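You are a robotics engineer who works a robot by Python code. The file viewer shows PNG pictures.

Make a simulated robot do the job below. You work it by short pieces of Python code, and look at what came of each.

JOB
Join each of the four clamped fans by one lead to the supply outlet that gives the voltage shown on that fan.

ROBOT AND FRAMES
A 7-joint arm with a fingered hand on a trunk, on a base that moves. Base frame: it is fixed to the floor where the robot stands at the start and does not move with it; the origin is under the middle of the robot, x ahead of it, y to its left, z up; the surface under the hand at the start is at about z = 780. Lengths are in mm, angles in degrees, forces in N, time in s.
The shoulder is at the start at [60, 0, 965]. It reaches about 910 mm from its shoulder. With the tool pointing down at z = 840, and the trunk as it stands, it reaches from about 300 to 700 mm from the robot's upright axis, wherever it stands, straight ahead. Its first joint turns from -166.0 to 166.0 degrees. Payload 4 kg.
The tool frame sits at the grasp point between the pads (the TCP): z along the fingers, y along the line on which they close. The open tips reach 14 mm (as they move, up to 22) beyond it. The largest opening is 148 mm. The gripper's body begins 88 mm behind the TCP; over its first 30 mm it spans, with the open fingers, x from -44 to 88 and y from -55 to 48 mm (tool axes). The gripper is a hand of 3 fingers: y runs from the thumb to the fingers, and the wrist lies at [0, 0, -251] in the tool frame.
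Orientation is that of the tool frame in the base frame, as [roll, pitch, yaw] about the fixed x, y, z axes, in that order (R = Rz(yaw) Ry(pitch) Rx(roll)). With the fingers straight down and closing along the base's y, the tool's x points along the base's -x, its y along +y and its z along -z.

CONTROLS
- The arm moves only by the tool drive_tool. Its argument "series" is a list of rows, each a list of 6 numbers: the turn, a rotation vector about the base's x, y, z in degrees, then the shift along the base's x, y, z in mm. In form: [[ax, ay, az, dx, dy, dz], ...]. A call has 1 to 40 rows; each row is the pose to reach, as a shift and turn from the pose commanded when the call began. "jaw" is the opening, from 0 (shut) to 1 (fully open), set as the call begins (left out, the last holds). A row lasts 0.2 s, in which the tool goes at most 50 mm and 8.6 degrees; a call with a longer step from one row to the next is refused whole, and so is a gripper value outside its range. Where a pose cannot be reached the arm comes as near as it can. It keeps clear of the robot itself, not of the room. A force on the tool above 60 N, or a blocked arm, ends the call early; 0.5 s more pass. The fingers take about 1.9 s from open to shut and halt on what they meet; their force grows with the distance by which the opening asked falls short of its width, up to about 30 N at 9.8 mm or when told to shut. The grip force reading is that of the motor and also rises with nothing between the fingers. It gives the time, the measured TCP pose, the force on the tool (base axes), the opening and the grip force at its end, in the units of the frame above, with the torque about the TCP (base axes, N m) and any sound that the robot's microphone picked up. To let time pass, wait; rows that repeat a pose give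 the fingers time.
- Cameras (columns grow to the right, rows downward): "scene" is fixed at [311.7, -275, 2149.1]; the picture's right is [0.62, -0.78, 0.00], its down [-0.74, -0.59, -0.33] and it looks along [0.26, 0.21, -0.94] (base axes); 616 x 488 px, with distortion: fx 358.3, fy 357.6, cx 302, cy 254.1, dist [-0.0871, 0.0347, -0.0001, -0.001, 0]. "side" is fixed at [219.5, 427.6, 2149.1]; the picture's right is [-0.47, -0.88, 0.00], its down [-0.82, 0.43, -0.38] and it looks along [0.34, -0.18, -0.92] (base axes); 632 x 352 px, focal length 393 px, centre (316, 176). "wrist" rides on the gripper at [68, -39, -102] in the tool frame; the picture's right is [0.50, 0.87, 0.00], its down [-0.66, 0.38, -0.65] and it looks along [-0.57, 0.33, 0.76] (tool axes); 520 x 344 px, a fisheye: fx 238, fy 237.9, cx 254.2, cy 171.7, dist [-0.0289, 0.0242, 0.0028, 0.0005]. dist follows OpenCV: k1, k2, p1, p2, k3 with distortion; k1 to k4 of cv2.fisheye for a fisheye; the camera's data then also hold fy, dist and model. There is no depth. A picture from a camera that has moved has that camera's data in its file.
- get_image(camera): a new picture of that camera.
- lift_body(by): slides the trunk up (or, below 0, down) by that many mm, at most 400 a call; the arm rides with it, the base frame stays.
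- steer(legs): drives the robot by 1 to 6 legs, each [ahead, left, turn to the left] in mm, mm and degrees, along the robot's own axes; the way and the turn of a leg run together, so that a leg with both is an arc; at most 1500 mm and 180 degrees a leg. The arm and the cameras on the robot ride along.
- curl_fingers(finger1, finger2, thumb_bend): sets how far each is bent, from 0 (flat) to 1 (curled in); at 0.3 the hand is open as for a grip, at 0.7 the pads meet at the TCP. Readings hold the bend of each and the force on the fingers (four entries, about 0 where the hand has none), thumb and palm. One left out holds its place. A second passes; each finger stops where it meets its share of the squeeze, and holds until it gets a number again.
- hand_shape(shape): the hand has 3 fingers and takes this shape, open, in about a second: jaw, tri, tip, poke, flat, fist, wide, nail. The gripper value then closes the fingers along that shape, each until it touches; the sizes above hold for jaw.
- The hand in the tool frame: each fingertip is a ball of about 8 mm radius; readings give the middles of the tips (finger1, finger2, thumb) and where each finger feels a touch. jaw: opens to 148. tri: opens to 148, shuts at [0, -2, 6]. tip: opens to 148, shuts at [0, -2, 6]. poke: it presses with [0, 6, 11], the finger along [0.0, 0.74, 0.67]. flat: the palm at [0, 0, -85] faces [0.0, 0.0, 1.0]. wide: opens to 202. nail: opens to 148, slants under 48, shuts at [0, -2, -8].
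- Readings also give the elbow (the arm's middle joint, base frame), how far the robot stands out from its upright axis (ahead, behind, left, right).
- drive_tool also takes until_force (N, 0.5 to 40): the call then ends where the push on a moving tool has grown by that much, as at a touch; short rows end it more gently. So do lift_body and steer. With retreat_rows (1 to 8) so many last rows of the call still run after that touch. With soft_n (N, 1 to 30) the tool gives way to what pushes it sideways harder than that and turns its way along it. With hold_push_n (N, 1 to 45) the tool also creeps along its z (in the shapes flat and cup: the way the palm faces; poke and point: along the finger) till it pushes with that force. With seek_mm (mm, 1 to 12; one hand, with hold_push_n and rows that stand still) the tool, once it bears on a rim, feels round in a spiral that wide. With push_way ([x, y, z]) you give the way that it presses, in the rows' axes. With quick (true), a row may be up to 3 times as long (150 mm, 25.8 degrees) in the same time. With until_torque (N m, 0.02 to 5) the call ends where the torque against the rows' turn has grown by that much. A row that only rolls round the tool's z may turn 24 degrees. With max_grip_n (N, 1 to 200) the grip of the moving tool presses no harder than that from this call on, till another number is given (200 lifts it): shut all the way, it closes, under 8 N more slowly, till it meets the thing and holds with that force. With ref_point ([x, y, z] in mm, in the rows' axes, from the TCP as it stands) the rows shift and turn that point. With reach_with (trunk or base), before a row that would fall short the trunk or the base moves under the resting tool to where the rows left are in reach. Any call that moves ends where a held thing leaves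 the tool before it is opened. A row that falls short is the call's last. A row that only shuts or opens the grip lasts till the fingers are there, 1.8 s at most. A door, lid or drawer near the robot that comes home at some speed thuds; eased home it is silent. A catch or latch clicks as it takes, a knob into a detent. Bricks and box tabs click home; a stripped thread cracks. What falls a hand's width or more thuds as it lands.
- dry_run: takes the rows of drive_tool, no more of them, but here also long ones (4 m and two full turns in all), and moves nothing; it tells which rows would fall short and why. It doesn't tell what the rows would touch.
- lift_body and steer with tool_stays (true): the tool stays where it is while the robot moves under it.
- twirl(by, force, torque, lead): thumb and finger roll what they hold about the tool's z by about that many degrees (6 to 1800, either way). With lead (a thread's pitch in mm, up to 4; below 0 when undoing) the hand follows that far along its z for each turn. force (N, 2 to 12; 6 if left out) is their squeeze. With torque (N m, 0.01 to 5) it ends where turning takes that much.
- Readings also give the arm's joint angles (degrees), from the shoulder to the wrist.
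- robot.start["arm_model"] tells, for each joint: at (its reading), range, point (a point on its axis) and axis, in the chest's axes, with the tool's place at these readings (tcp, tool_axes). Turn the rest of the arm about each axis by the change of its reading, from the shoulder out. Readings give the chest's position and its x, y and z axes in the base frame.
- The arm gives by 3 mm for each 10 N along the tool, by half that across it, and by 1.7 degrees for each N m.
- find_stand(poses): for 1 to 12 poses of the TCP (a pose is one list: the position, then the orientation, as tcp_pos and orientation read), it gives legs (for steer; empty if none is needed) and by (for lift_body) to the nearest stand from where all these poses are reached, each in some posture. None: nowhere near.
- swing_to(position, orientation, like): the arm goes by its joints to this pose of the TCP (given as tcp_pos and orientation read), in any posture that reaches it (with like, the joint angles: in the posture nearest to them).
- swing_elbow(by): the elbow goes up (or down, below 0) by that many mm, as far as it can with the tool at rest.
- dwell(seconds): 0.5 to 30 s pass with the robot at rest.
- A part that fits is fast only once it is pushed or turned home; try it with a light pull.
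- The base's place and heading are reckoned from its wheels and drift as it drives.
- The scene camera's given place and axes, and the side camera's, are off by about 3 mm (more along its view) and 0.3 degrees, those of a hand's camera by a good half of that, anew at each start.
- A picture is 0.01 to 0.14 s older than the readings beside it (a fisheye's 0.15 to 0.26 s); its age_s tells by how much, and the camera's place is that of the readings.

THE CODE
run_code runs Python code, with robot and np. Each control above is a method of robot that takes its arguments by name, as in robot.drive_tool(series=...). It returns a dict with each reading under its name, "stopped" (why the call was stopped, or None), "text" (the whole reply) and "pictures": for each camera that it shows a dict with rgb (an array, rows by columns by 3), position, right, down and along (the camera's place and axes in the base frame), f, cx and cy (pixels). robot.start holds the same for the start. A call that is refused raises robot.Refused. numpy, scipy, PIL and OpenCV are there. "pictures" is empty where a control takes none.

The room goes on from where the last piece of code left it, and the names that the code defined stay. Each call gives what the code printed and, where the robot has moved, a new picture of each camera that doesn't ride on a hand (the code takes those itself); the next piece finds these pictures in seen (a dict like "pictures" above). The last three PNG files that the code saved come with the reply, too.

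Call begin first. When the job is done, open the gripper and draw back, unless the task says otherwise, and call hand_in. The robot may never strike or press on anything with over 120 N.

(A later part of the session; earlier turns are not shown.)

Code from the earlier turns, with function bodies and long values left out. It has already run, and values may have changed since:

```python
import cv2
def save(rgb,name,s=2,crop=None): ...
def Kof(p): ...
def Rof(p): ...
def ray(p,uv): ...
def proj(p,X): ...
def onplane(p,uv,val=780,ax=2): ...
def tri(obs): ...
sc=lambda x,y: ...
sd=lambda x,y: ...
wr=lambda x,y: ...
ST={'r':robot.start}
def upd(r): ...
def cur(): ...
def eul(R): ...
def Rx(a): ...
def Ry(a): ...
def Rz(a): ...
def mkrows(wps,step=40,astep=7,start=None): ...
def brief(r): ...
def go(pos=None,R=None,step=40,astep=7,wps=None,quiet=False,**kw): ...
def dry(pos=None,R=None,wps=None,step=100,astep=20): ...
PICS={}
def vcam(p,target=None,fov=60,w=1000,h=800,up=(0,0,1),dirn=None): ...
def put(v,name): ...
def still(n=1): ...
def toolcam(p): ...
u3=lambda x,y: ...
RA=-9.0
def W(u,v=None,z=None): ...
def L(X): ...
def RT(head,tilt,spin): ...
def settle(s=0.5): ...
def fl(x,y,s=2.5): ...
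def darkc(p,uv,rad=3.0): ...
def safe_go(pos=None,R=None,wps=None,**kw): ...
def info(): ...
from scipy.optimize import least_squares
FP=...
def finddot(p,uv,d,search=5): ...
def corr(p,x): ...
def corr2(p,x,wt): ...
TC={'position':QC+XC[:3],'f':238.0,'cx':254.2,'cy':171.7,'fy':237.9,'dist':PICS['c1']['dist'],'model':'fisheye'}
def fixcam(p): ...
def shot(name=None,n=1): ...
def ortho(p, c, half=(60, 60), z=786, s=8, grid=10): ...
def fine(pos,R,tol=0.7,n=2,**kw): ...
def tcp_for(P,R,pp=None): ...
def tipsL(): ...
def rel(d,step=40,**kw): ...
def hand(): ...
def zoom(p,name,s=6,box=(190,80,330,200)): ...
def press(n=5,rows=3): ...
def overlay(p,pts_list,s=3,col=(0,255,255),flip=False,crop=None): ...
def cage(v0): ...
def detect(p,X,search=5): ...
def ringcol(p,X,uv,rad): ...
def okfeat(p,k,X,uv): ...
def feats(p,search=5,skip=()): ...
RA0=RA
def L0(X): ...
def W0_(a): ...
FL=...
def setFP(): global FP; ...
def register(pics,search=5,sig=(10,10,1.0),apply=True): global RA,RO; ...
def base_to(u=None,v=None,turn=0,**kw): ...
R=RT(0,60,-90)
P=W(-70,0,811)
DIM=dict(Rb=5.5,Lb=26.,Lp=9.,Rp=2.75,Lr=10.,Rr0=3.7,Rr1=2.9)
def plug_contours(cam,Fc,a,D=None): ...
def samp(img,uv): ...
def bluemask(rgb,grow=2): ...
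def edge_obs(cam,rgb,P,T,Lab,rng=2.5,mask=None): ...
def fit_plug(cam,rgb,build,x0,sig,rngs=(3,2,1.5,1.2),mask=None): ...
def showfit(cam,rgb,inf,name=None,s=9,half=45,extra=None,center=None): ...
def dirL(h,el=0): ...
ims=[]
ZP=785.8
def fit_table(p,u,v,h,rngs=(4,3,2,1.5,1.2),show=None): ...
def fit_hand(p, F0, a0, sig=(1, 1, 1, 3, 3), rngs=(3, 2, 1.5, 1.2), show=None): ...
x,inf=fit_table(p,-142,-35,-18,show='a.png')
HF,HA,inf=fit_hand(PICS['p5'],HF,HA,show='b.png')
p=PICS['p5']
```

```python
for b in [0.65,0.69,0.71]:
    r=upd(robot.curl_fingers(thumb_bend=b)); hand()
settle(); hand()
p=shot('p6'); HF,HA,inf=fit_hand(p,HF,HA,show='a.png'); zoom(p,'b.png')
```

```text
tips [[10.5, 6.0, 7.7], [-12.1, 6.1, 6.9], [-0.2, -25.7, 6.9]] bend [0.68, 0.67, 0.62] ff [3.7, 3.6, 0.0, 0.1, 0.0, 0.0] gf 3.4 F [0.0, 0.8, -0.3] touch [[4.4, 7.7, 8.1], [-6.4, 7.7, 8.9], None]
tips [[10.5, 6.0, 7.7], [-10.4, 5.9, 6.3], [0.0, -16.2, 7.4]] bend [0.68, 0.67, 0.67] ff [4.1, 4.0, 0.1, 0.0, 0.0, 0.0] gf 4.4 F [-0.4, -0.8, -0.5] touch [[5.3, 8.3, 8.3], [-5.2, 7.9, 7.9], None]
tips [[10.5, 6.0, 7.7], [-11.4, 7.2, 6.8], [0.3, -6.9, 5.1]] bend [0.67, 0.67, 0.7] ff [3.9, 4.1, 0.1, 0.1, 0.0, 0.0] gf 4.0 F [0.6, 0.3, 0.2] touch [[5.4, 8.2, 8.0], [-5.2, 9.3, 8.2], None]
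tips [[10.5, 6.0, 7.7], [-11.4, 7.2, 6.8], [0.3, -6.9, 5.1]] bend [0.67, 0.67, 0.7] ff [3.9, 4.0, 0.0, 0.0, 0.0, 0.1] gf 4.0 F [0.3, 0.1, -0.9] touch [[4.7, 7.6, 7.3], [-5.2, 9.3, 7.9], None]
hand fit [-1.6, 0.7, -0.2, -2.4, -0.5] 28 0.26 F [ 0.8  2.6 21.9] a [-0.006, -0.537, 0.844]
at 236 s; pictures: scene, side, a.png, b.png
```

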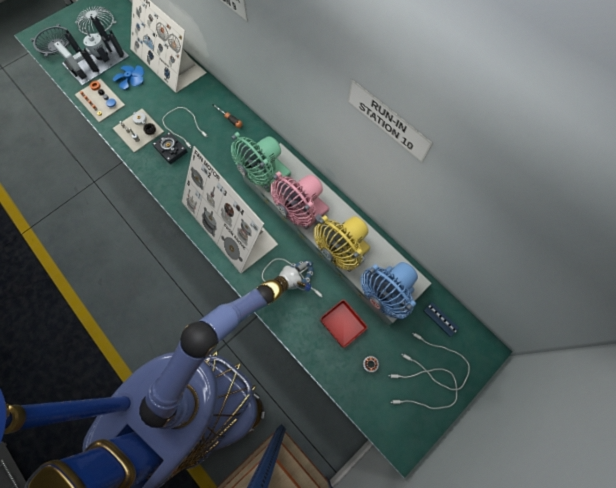

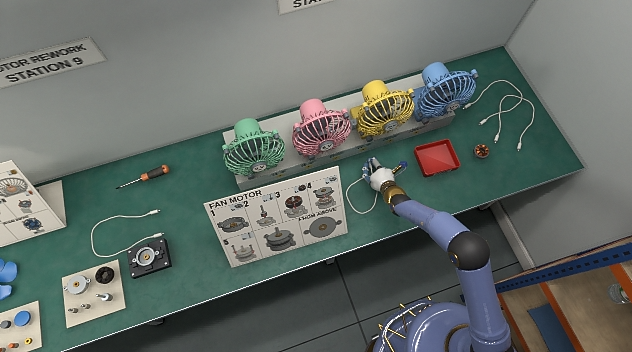

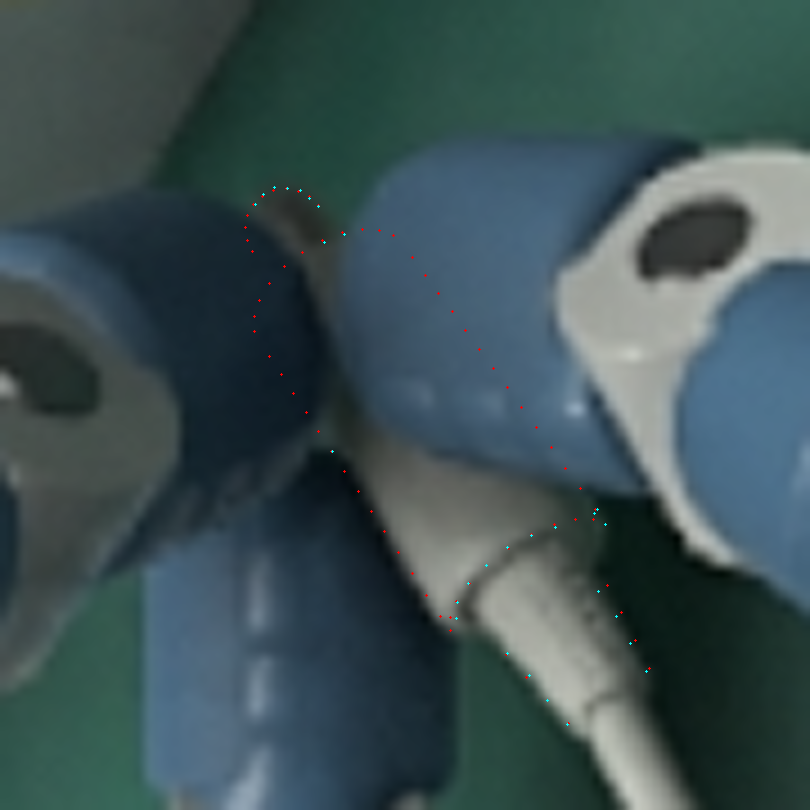

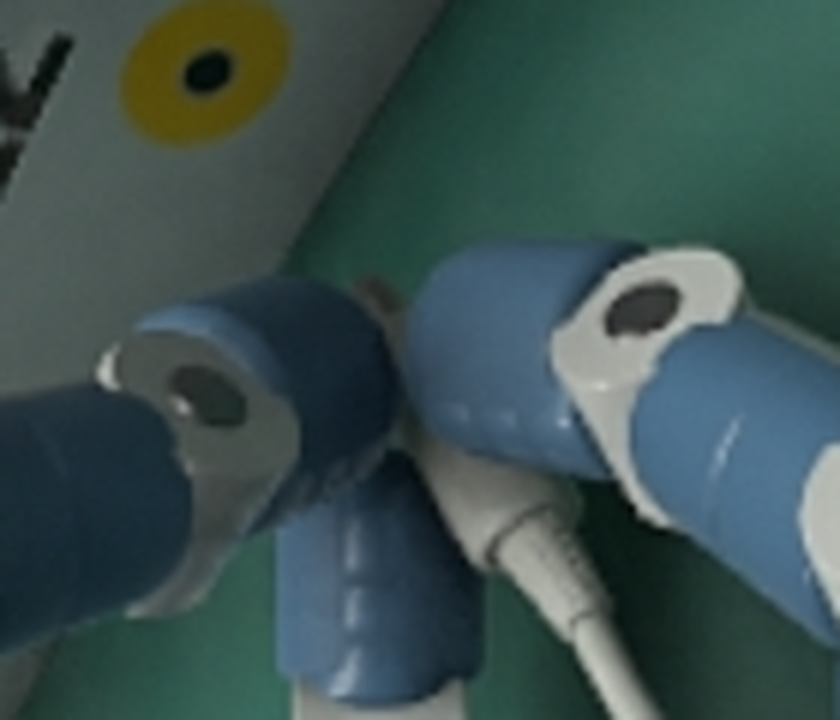

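```python
register([PICS['p1'],PICS['p5'],PICS['p6']],6,sig=(5,5,.3))
def plugstate(p): return L(p['tcp']+p['Rt']@(HF+DIM['Lp']*HA)),(p['Rt']@HA)@Rz(RA)
def holeseen(p,k,search=5):
    uv=detect(p,FP[k],search)
    if uv is None: return None,None
    d=ray(p,uv)@Rz(RA); o=L(p['position']); return o+d*(FL[k][0]-o[0])/d[0],uv
def move_tip(d,rot=None,step=5,**kw):
    """shift by d (rail axes), turn by rot (rotvec deg, rail axes) about the plug tip"""
    p,R=cur(); ref=R@(HF+DIM['Lp']*HA); d=Rz(RA)@np.array(d,float); rot=np.zeros(3) if rot is None else Rz(RA)@np.array(rot,float)
    n=max(1,int(np.ceil(max(np.linalg.norm(d)/step,np.linalg.norm(rot)/2))))
    return upd(robot.drive_tool(series=[[float(x) for x in np.r_[rot,d]*i/n] for i in range(1,n+1)],ref_point=[float(x) for x in ref],**kw))
def aim(k,gap,name=None,align=True,off=(0,0)):
    p=shot(name); tip,a=plugstate(p); h,uv=holeseen(p,k)
    if h is None or np.linalg.norm(h-FL[k])>4: print('hole not seen',h); h=np.array(FL[k],float)
    d=h+[-gap,off[0],off[1]]-tip; rot=np.degrees(np.cross(a,[1,0,0])) if align else np.zeros(3)
    if np.linalg.norm(rot)<1: rot*=0
    print('tip',tip,'dir',a*100,'hole',h,'move',d,'rot',rot)
    move_tip(d,rot); settle(); return d
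aim('o12',14); aim('o12',10); hand()
p=shot('p7'); HF,HA,inf=fit_hand(p,HF,HA,sig=(.3,.3,.3,1,1),rngs=(1.5,1.2)); print(plugstate(p),holeseen(p,'o12')); zoom(p,'a.png',s=9,box=(205,85,305,185)); info()
```

```text
reg ['o5', 'o6', 'o9', 'o18', 'jY', 'o6', 'o9', 'o12', 'o12', 'jP'] [-2.51, 0.46, -0.3] res med/max 0.33 1.02
tip [-42.1  -0.9 807.7] dir [99.9  0.9  4.4] hole [  0.    0.2 808.3] move [28.1  1.   0.6] rot [ 0.   2.5 -0.5]
tip [-14.7  -0.2 808.7] dir [100.    0.6  -0.2] hole [  0.   -0.5 809.6] move [ 4.7 -0.3  0.9] rot [ 0. -0. -0.]
tips [[10.5, 6.0, 7.7], [-11.4, 7.2, 6.8], [0.3, -6.9, 5.1]] bend [0.67, 0.67, 0.7] ff [3.9, 3.9, 0.1, 0.1, 0.1, 0.0] gf 3.5 F [-0.1, 0.0, 0.0] touch [[4.4, 7.7, 7.6], [-4.9, 9.6, 8.1], None]
hand fit [0.1, 0.2, 0.0, -0.1, 0.0] 28 0.28 F [ 0.9  2.7 21.9] a [-0.007, -0.538, 0.843]
(array([-10.3,   0.7, 809.1]), array([ 1.,  0., -0.])) (array([  0. ,   0.1, 808.7]), array([243.2, 116. ]))
L tcp [-37.3   2.1 823.6] elbow [-495.3  -45.6 1169.7] wrist [-248.8    2.1  958.8] q [6.7, 47.0, 6.6, 89.7, -149.8, 16.4, -29.8] base [-98.0, 16.7, 0.3]
at 239 s; pictures: scene, side, a.png
```

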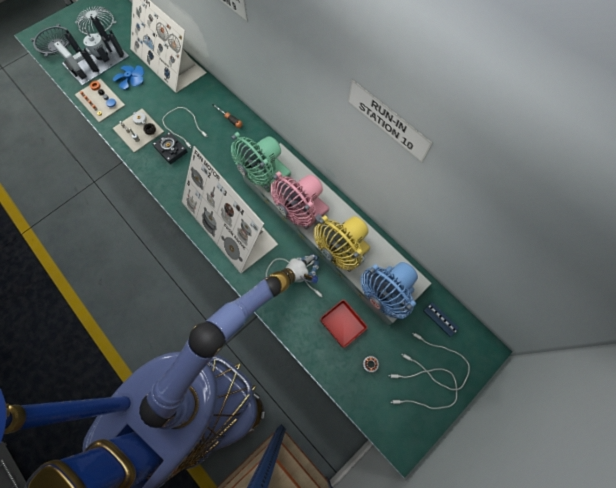

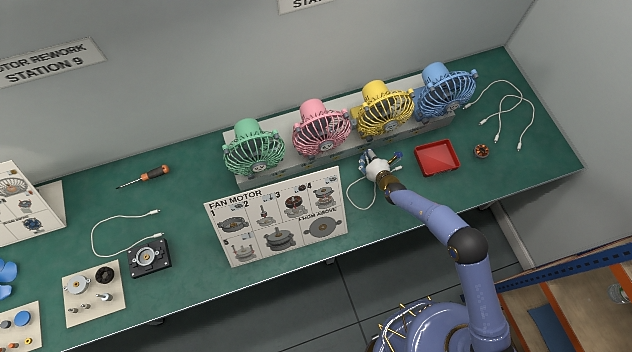

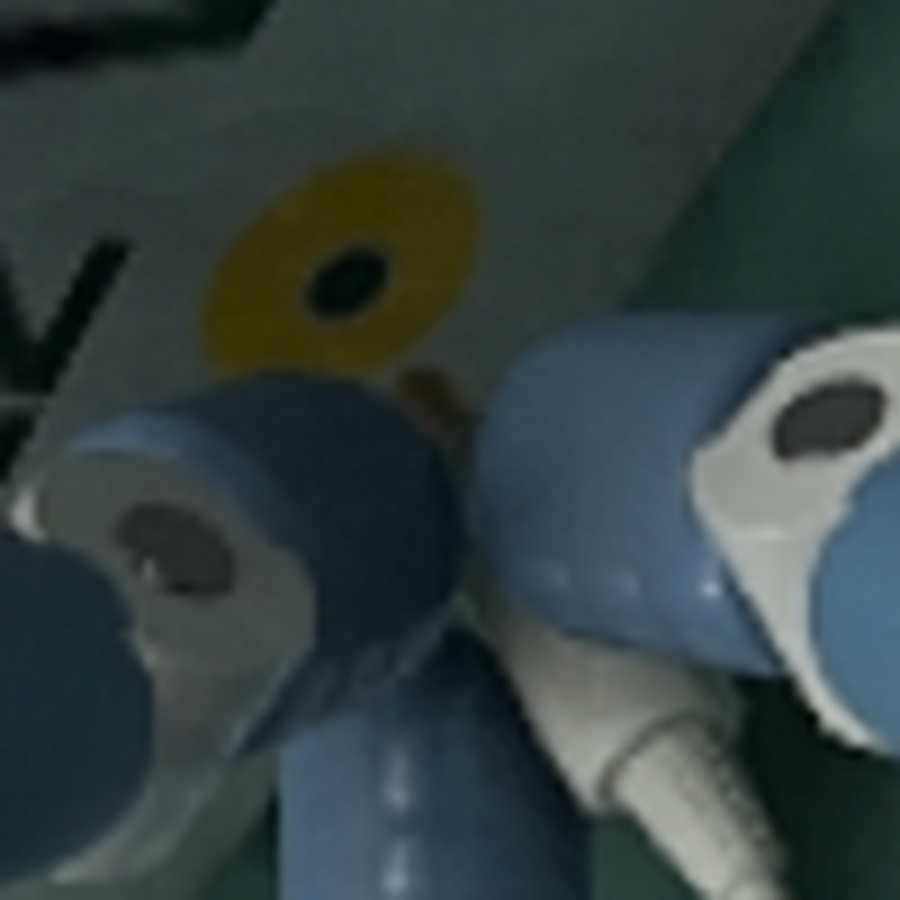

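```python
def tipnow():
    p,R=cur(); return L(p+R@(HF+DIM['Lp']*HA))
def FLo(r=None):
    r=r or ST['r']; return np.array(r.get('mean force',r['wrist_force']))@Rz(RA)
def adv(d,lat=(0,0),**kw):
    v=Rz(RA)@np.array([d,lat[0],lat[1]],float); row=[0,0,0]+[float(x) for x in v]
    r=upd(robot.drive_tool(series=[row]*4,**kw))
    snd=[l for l in r['text'].split('\n') if 'sound' in l or 'heard' in l or 'click' in l]
    print('tip',tipnow(),'F',FLo(),'tips',np.array(r['fingertips']).ravel(),'ff',np.array(r['finger forces'])[[0,1,4]],r['stopped'] or '',snd or ''); return r
adv(7,(-.3,-.2))
ims=[]
for i in range(6):
    adv(1.5); ims.append(cv2.resize(shot()['rgb'][100:190,215:305],None,fx=5,fy=5,interpolation=cv2.INTER_CUBIC))
    if FLo()[0]<-3: break
while len(ims)<6: ims.append(ims[0]*0)
put(np.vstack([np.hstack(ims[:3]),np.hstack(ims[3:])]),'a.png'); print(ST['r']['text'])
```

```text
tip [ -2.8  -0.4 809.5] F [ 0.   0.3 -0.4] tips [ 10.5   6.    7.7 -11.4   7.2   6.8   0.3  -6.9   5.1] ff [3.9 3.8 0. ]  
tip [ -1.2   0.5 808.7] F [ 0.1  0.1 -0.4] tips [ 10.5   6.    7.7 -10.    6.4   6.8   0.3  -6.9   5.1] ff [4.  3.8 0. ]  
tip [ -1.   -0.2 808.6] F [ 0.   0.1 -0.3] tips [ 10.5   6.    7.7 -10.    6.4   6.8   0.3  -6.9   5.1] ff [3.8 3.7 0. ]  
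tip [  0.5  -0.5 807.7] F [-0.8 -0.4 -0.3] tips [  7.8   6.9   5.7 -10.    6.4   6.8   0.3  -6.9   5.1] ff [2.9 2.8 0. ]  
tip [  2.8  -1.1 809.3] F [-0.5  0.3  0.6] tips [ 6.6  6.7  4.7 -8.3  6.   6.4  0.3 -6.9  5.1] ff [0. 0. 0.] stopped in row 4: the held thing left the tool; the commanded pose is now the measured one 
tip [  3.9  -1.1 809.2] F [-0.9 -0.1  0.8] tips [ 6.6  6.7  4.7 -8.3  6.   6.4  0.3 -6.9  5.1] ff [2.2 0.  0. ]  
tip [  5.1  -0.1 810.1] F [-1.2 -0.4  1.6] tips [ 6.6  6.7  4.7 -8.3  6.   6.4  0.3 -6.9  5.1] ff [2.7 0.  0.1]  
time_s: 246.1
tcp_pos: [704.6, -41.3, 824.2]
orientation: [-122.6, 0.0, -98.9]
wrist_force: [-0.8, -0.3, 2.0]
mean force: [-1.23, -0.22, 1.55]
wrist_torque: [-0.02, -0.04, 0.01]
grip_width: 0.0
grip_force: 1.4
shape: fingers
bend: [0.7, 0.69, 0.7]
finger forces: [2.7, 0.0, 0.0, 0.0, 0.1, 0.0]
fingertips: [[6.6, 6.7, 4.7], [-8.3, 6.0, 6.4], [0.3, -6.9, 5.1]]
touch: [[0.7, 6.5, 8.9], -, -]
joint angles: [5.6, 49.0, 4.7, 85.2, -148.0, 13.8, -30.9]
elbow: [239.2, -7.6, 1158.5]
joints allow a turn about the tool's z of: [310.0, -160.0]
trunk travel left (down, up): [-400.0, 190.0]
robot x, y, heading: [-98.0, 16.7, 0.3]
stands out: [823.0, 325.0, 310.0, 277.0]
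chest position: [-98.9, 15.6, 964.0]
chest axes: [[1.0, -0.0003, 0.0], [0.0003, 1.0, 0.0], [0.0, 0.0, 1.0]]
at 246 s; pictures: scene, side, a.png
```

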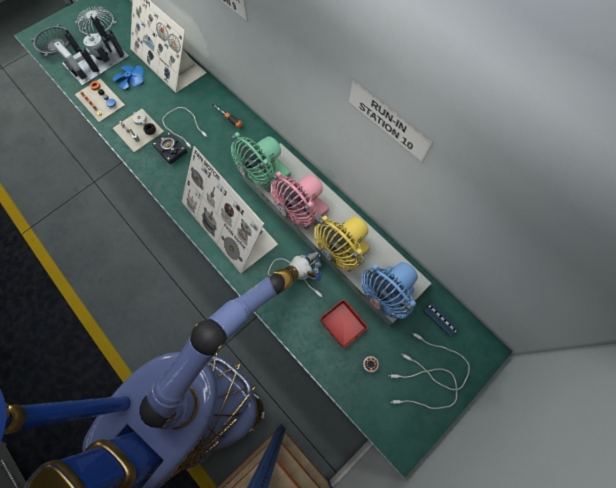

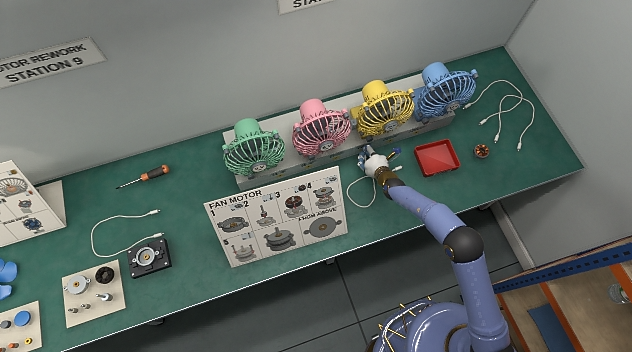

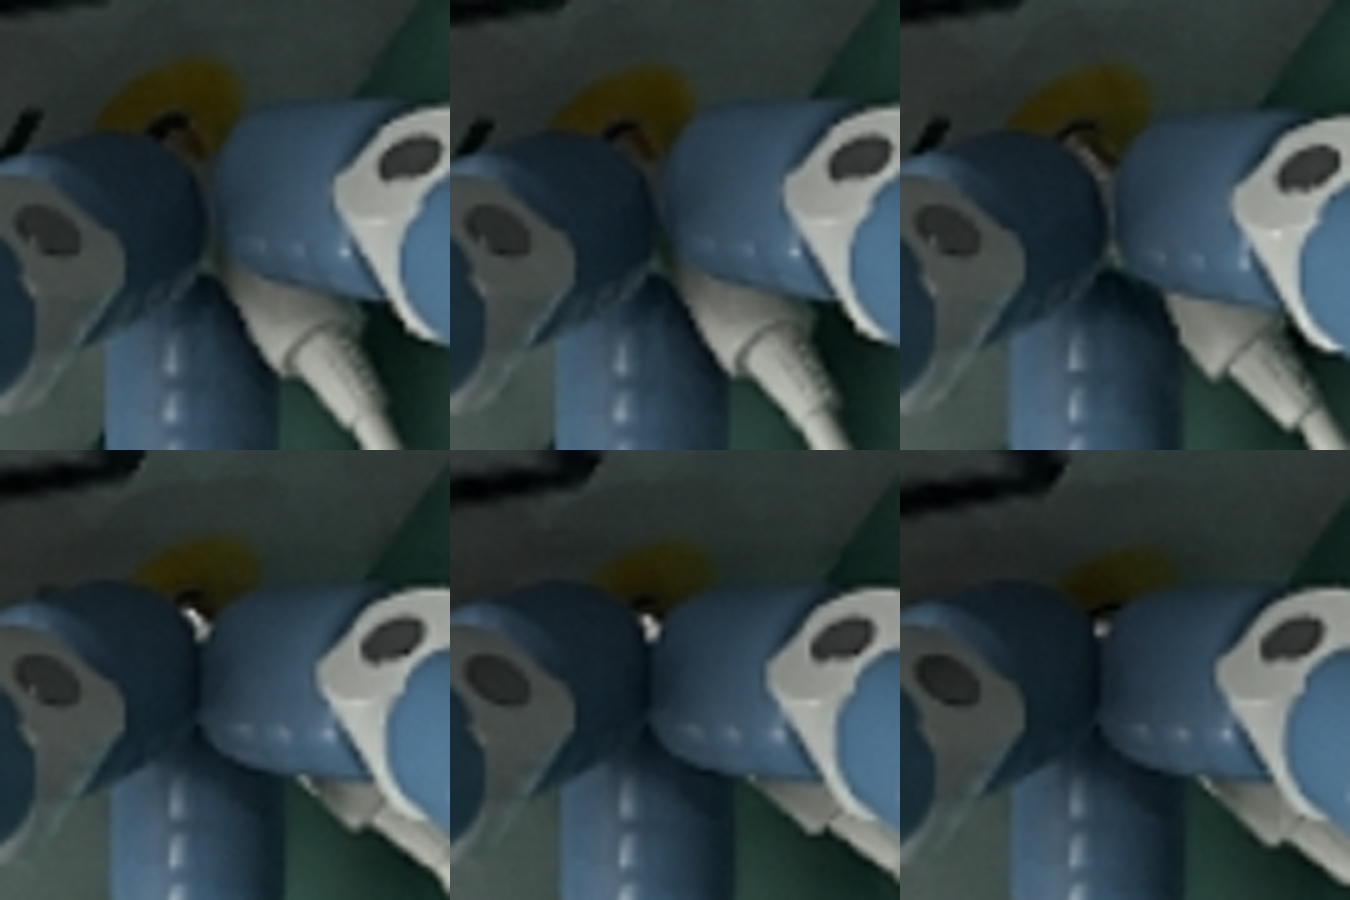

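```python
rel([-2,0,4],step=2)
r=upd(robot.curl_fingers(finger1=0.58,finger2=0.58,thumb_bend=0.66))
rel([-25,0,8],step=10); r=upd(robot.curl_fingers(thumb_bend=0.55)); settle()
p=shot('p8'); save(p['rgb'],'a.png',2.5)
```

```text
t 247.0 pos [702.3, -42.2, 827.8] ori [-122.6, 0.0, -98.9] F [-0.4, -1.5, 0.8] w 0.0 gf 0.1 stop: None
t 249.4 pos [678.9, -37.2, 835.8] ori [-122.5, -0.1, -98.9] F [0.0, 0.1, -0.3] w 24.1 gf 0.0 stop: None
at 251 s; pictures: scene, side, a.png
```

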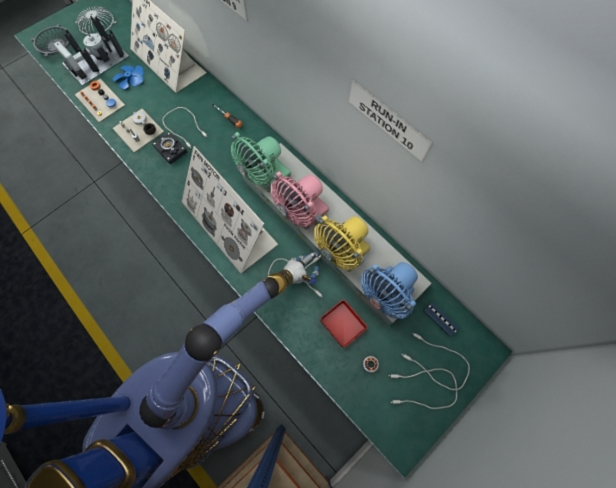

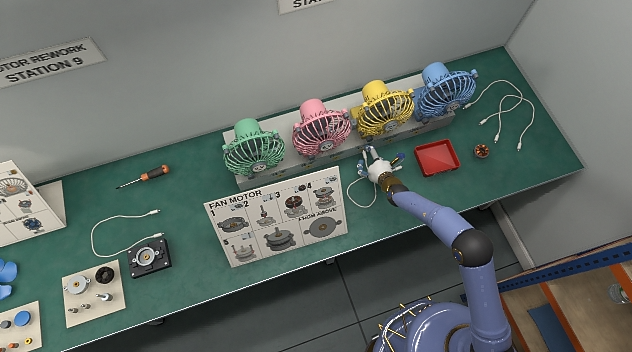

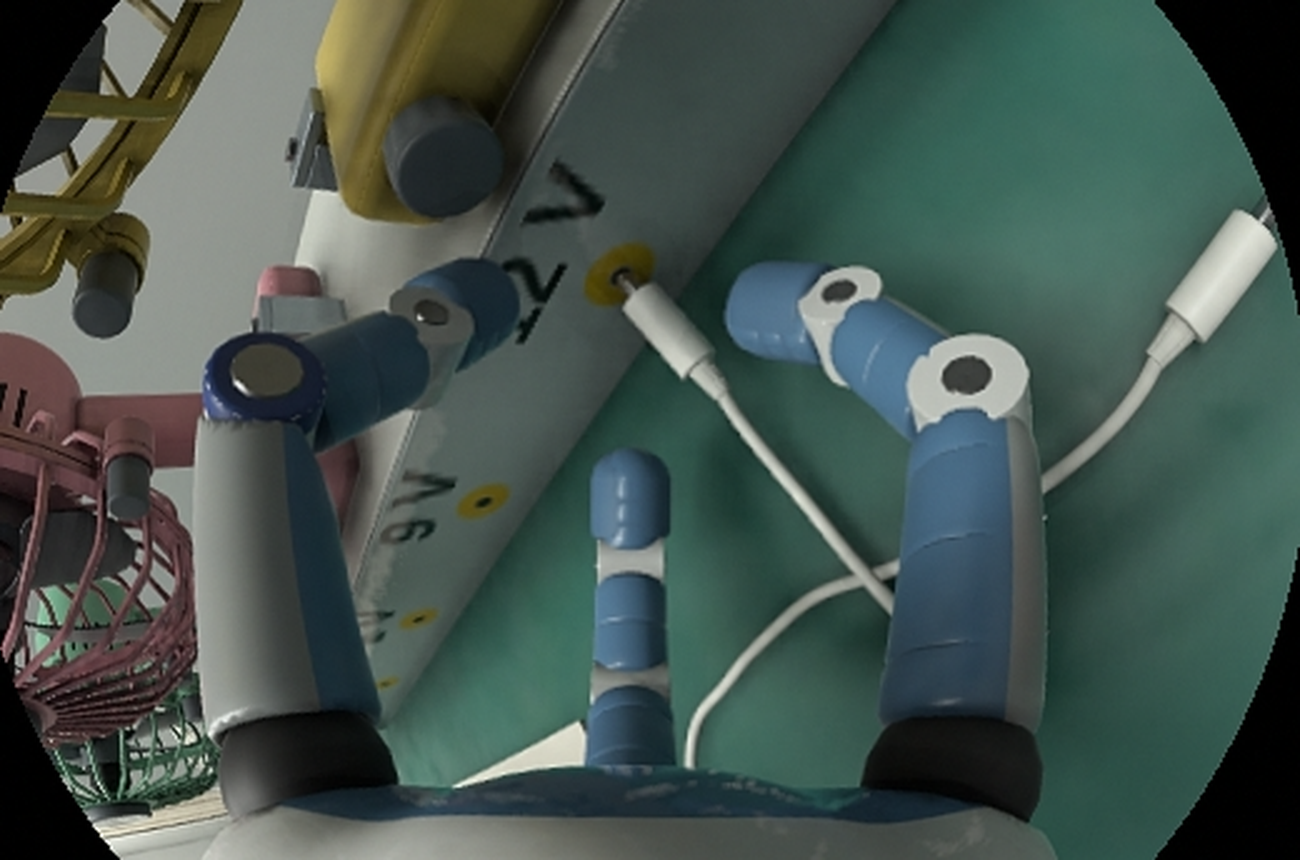

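```python
def fit_socket(p,k,depth,h,el,sig=(2,6,6,1,1),rngs=(4,3,2,1.5,1.2),show=None):
    # x: depth of tip in hole, heading, elevation, lateral offsets of the tip
    def build(x):
        a=dirL(x[1],x[2]); tip=np.array(FL[k])+[x[0],x[3],x[4]]; return W(tip-DIM['Lp']*a),Rz(RA)@a
    x,inf=fit_plug(p,p['rgb'],build,[depth,h,el,0,0],np.array(sig,float),rngs)
    print('socket fit depth,head,elev,dv,dz',np.round(x,1).tolist(),inf['n'],round(inf['rms'],2))
    if show: showfit(p,p['rgb'],inf,show)
    Fc,a=build(x); return L(Fc),a@Rz(RA),x
p=PICS['p8']; Fc,a,x=fit_socket(p,'o12',2,0,18,sig=(2,6,6,.5,.5),show='a.png'); print(Fc,Fc-19*a)
```

```text
socket fit depth,head,elev,dv,dz [-1.1, -2.6, 12.8, -0.5, 2.1] 67 0.27
[-10.2  -0.1 808.5] [-28.7   0.8 804.3]
at 251 s; pictures: a.png
```

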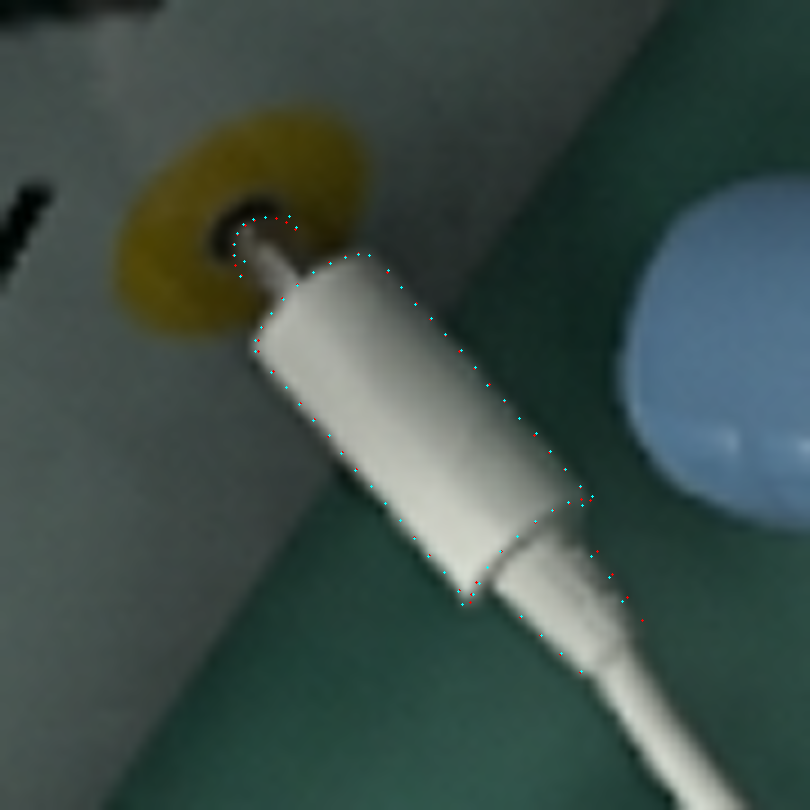

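```python
r=upd(robot.curl_fingers(finger1=0.625,finger2=0.625,thumb_bend=0.61))
CP=np.array([0,6.,6])
R=RT(0,65,-90)
go(tcp_for(W(-45,1,812),R,CP),R,step=8,astep=3); 
T=tcp_for(W(-29,1,803),R,CP); go(T,R,step=5); fine(T,R); hand(); print(tipsL().ravel())
rel([0,0,-6],step=1,until_force=2); hand(); print(tipsL().ravel())
p=shot('p9'); zoom(p,'a.png')
r=upd(robot.curl_fingers(finger1=0.66,finger2=0.66)); settle(); hand(); print(tipsL().ravel())
p=shot('p10'); zoom(p,'b.png')
```

```text
t 253.1 pos [678.0, -37.6, 820.0] ori [-115.0, 0.2, -99.0] F [0.2, -0.1, 0.7] w 26.6 gf 0.1 stop: None
t 254.3 pos [694.1, -39.4, 811.1] ori [-115.0, 0.2, -99.0] F [-0.5, -0.3, 0.3] w 26.6 gf 0.1 stop: None
tips [[19.9, 12.0, 5.8], [-19.1, 11.0, 6.3], [-0.2, -25.4, 6.2]] bend [0.62, 0.62, 0.61] ff [0.0, 0.1, 0.0, 0.0, 0.0, 0.1] gf 0.1 F [-0.5, -0.3, 0.3] touch None
[-31.8 -18.9 797.7 -30.9  20.1 798.5 -15.6   1.1 831.5]
t 255.9 pos [694.3, -39.8, 805.6] ori [-114.9, 0.2, -99.0] F [0.3, -0.3, -0.3] w 26.6 gf 0.1 stop: None
tips [[19.9, 12.0, 5.8], [-19.1, 11.0, 6.3], [-0.2, -25.4, 6.2]] bend [0.62, 0.62, 0.61] ff [0.0, 0.1, 0.1, 0.0, 0.0, 0.0] gf 0.1 F [0.3, -0.3, -0.3] touch None
[-31.5 -19.3 792.2 -30.6  19.7 793.  -15.4   0.7 826. ]
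tips [[14.0, 6.8, 5.8], [-14.4, 7.7, 5.5], [0.5, -24.0, 6.2]] bend [0.66, 0.66, 0.61] ff [0.0, 0.0, 0.0, 0.1, 0.0, 0.1] gf 0.1 F [-0.8, 0.3, 1.2] touch None
[-29.3 -13.4 796.7 -29.9  15.  796.1 -15.9   0.  824.5]
at 258 s; pictures: scene, side, a.png, b.png
```

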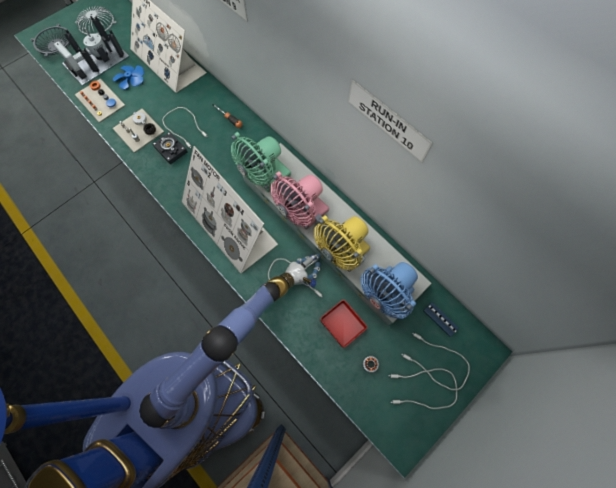

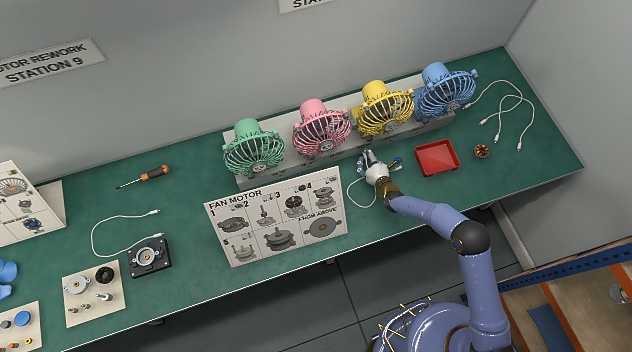

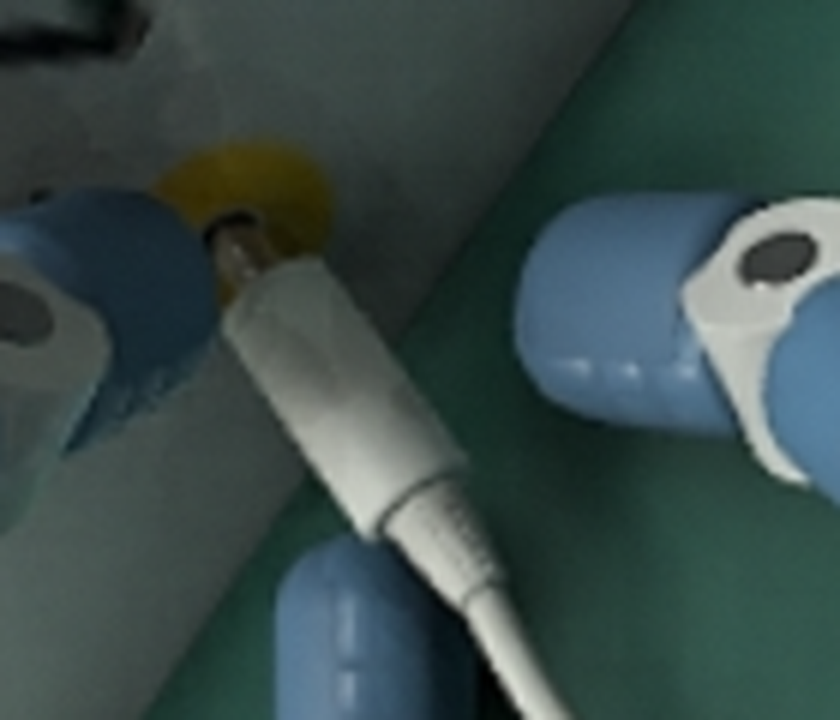

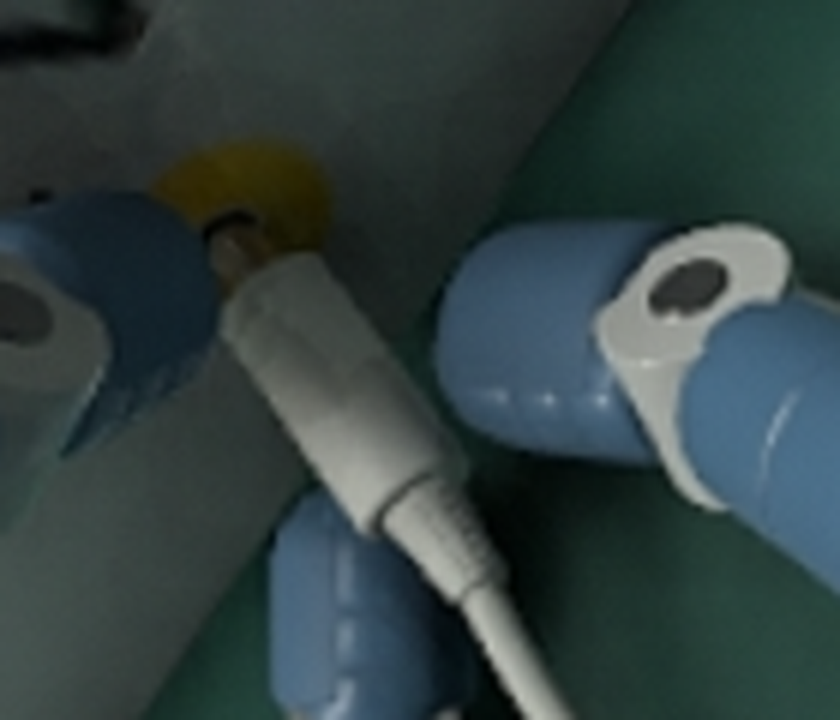

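```python
rel([1.5,0,-1],quiet=True)
r=upd(robot.curl_fingers(finger1=0.68,finger2=0.68)); settle(); hand(); print(tipsL().ravel())
p=shot('p11'); zoom(p,'a.png'); fit_socket(p,'o12',0,-2,12,sig=(2,6,6,.5,.5))
rel([0,0,3],step=1); settle(); hand(); print(tipsL().ravel())
p=shot('p12'); zoom(p,'b.png'); fit_socket(p,'o12',0,-2,3,sig=(2,6,6,.5,.5),show='c.png')
```

```text
tips [[9.7, 6.5, 5.8], [-10.9, 6.3, 5.7], [0.5, -24.0, 6.2]] bend [0.68, 0.68, 0.61] ff [0.1, 0.0, 0.0, 0.0, 0.0, 0.0] gf 0.1 F [0.0, -0.1, 0.3] touch None
[-28.4 -10.2 796.1 -28.4  10.4 796.4 -15.2  -1.1 823.6]
socket fit depth,head,elev,dv,dz [-4.0, -0.5, 9.7, -3.5, 4.0] 43 0.28
t 261.1 pos [695.8, -40.3, 806.7] ori [-115.0, 0.2, -99.0] F [0.3, 0.3, 0.6] w 16.4 gf 0.3 stop: None
tips [[9.7, 6.5, 5.8], [-10.3, 6.5, 6.4], [0.5, -24.0, 6.2]] bend [0.68, 0.68, 0.61] ff [0.2, 0.1, 0.1, 0.0, 0.0, 0.0] gf 0.1 F [-0.4, 0.0, -0.1] touch None
[-27.5  -9.3 798.3 -27.   10.7 798.1 -14.3  -0.2 825.8]
socket fit depth,head,elev,dv,dz [-2.5, -1.7, 4.6, -2.5, 3.3] 51 0.25
at 262 s; pictures: scene, side, a.png, b.png, c.png
```

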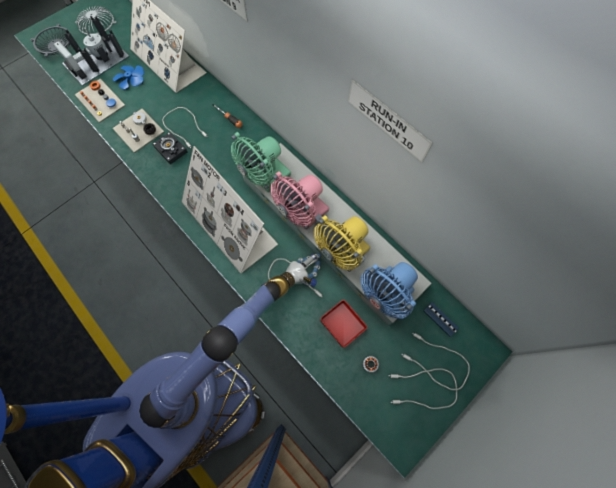

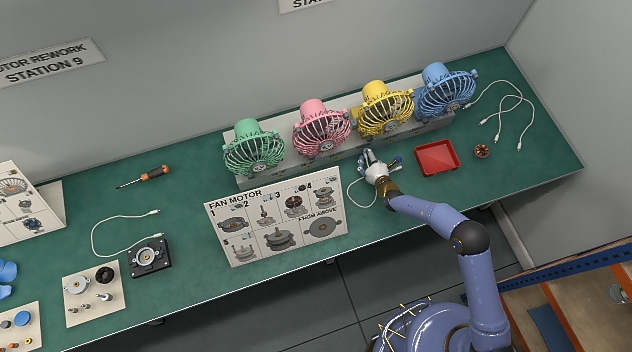

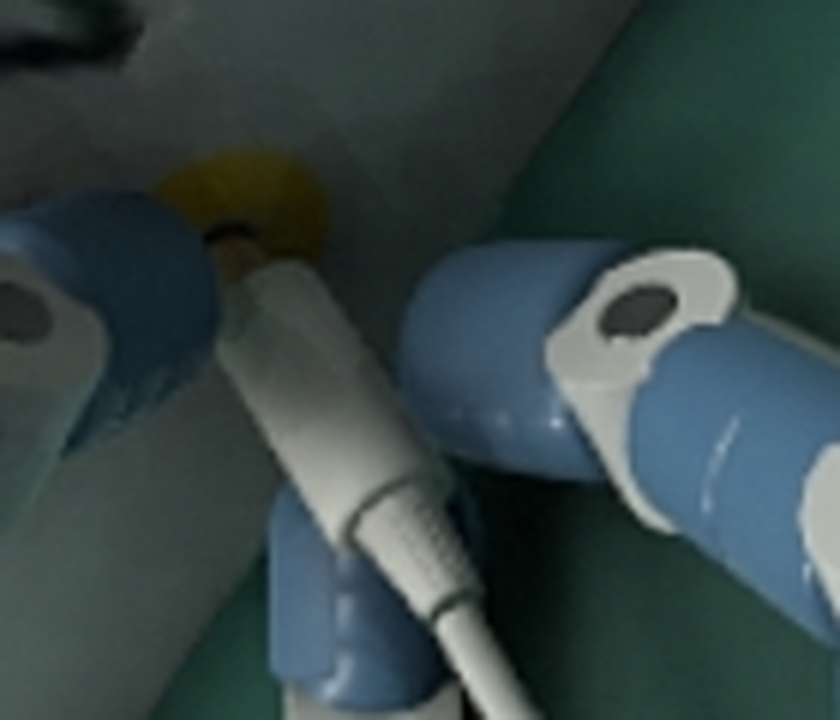

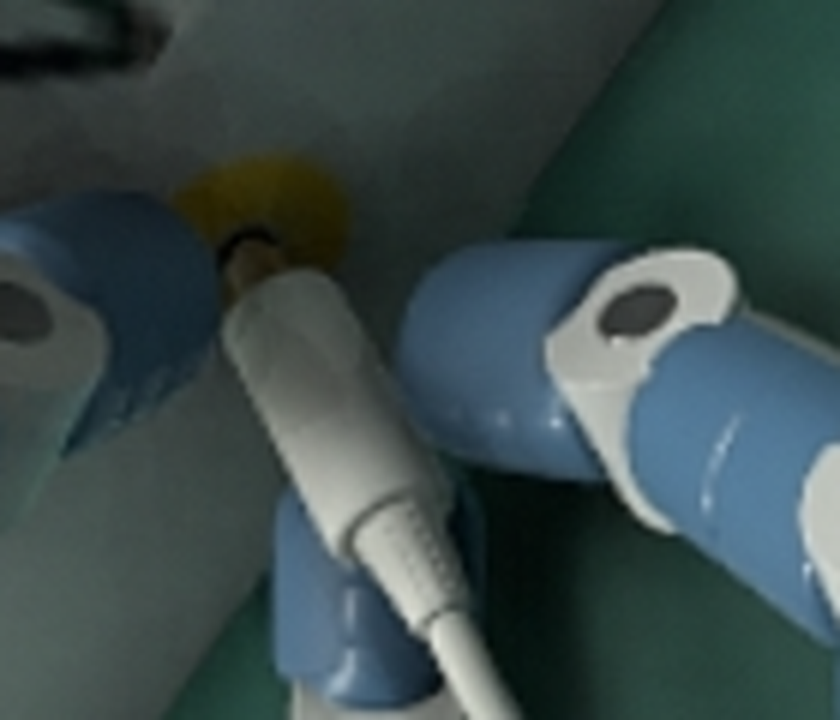

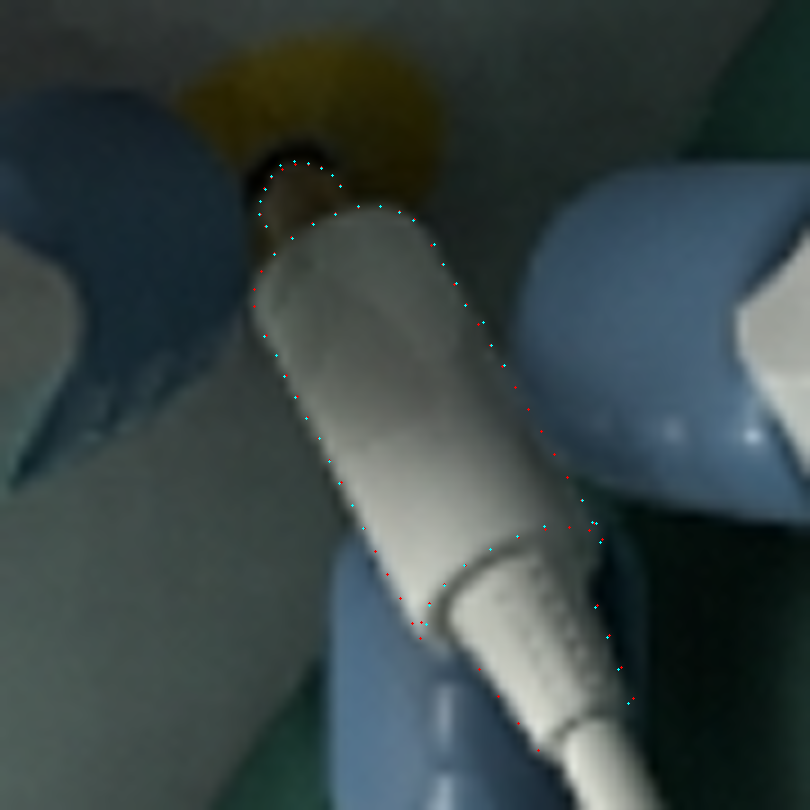

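```python
DIM.update(Rb=6.0,Lp=9.5); ZP=786.0
def fit_plug(cam,rgb,build,x0,sig,rngs=(3,2,1.5,1.2),mask=None,prior=None):
    x=np.array(x0,float); x0=x.copy() if prior is None else np.array(prior,float)
    for rng in rngs:
        P,T,Lab=plug_contours(cam,*build(x)); e,n,ok=edge_obs(cam,rgb,P,T,Lab,rng,mask)
        wt=np.where(Lab=='relief',.5,1.)*ok; c=max(.4,rng/4)
        def f(y):
            P2=plug_contours(cam,*build(y))[0]
            r=((proj(cam,P2)-e)*n).sum(1)*wt if len(P2)==len(P) else np.ones(len(P))*3
            return np.r_[np.sign(r)*c*np.sqrt(np.log1p((r/c)**2)),(y-x0)/sig*.6]
        s=least_squares(f,x,x_scale=np.minimum(sig,2)); x=s.x
    r=s.fun[:len(P)][ok]
    return x,dict(n=int(ok.sum()),rms=float(np.sqrt(np.mean(r**2))) if len(r) else 9,e=e[ok],P=plug_contours(cam,*build(x))[0])
rel([0,0,2],step=1,quiet=True)
r=upd(robot.drive_tool(series=still(6),jaw=0,max_grip_n=6)); brief(r); settle(); hand(); print(tipsL().ravel(),FLo())
p=shot('p13'); zoom(p,'a.png')
```

```text
t 264.0 pos [695.8, -41.0, 808.4] ori [-115.0, 0.2, -99.0] F [0.8, 0.6, -0.4] w 12.3 gf 6.3 stop: None
tips [[5.0, 3.4, 5.2], [-5.3, 2.5, 4.8], [-0.1, -20.1, 6.1]] bend [0.71, 0.71, 0.63] ff [4.5, 4.8, 0.0, 0.0, 4.4, 0.0] gf 6.3 F [0.0, 0.4, 0.1] touch [[2.2, -0.7, 4.9], [-2.0, -0.6, 3.9], [-0.6, -13.8, 6.5]]
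[-26.8  -5.3 803.1 -26.7   4.9 804.1 -16.   -0.3 824. ] [-0.   0.2 -0. ]
at 265 s; pictures: scene, side, a.png
```

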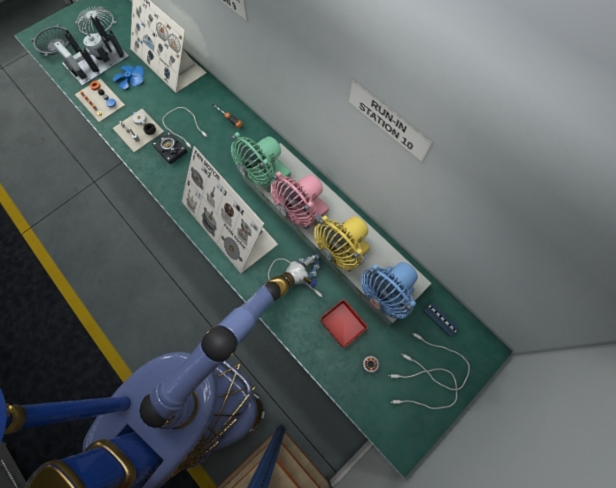

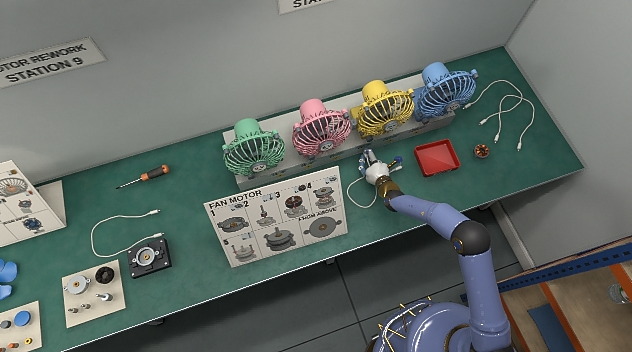

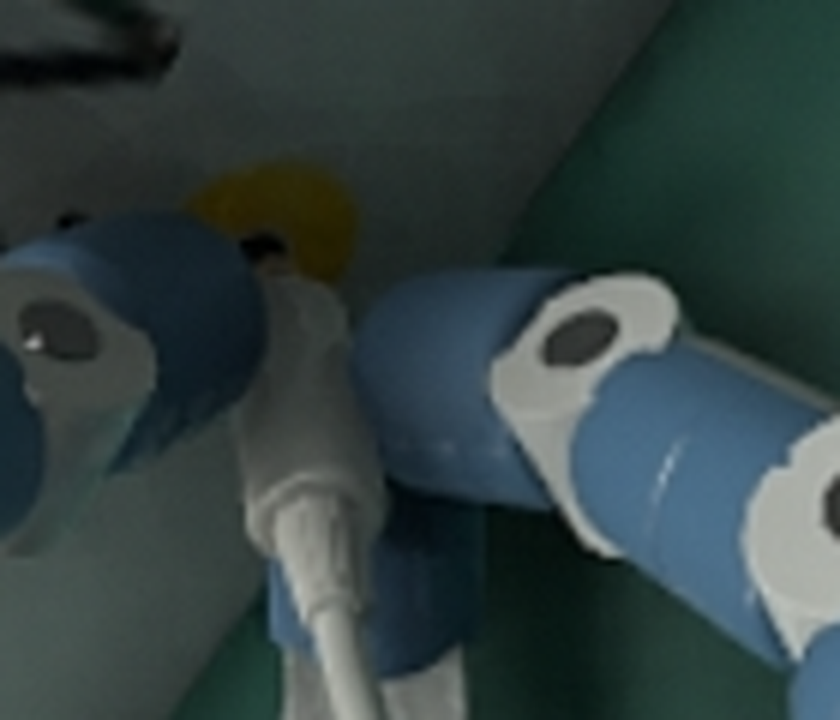

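```python
r=upd(robot.curl_fingers(finger1=0.678,finger2=0.678,thumb_bend=0.61)); settle(); hand(); print(tipsL().ravel())
p=shot('p14'); zoom(p,'a.png'); fit_socket(p,'o12',0,0,0,sig=(2,6,6,.7,.7),show='b.png')
```

```text
tips [[10.0, 5.3, 4.3], [-10.7, 7.0, 6.2], [-0.3, -24.4, 5.6]] bend [0.68, 0.68, 0.61] ff [0.1, 0.0, 0.0, 0.0, 0.1, 0.0] gf 0.4 F [-0.3, 0.9, 0.0] touch None
[-28.4 -10.3 801.6 -27.4  10.4 799.4 -14.6  -0.2 828. ]
socket fit depth,head,elev,dv,dz [-0.3, 1.3, 0.3, 0.8, 0.8] 41 0.3
at 266 s; pictures: scene, side, a.png, b.png
```

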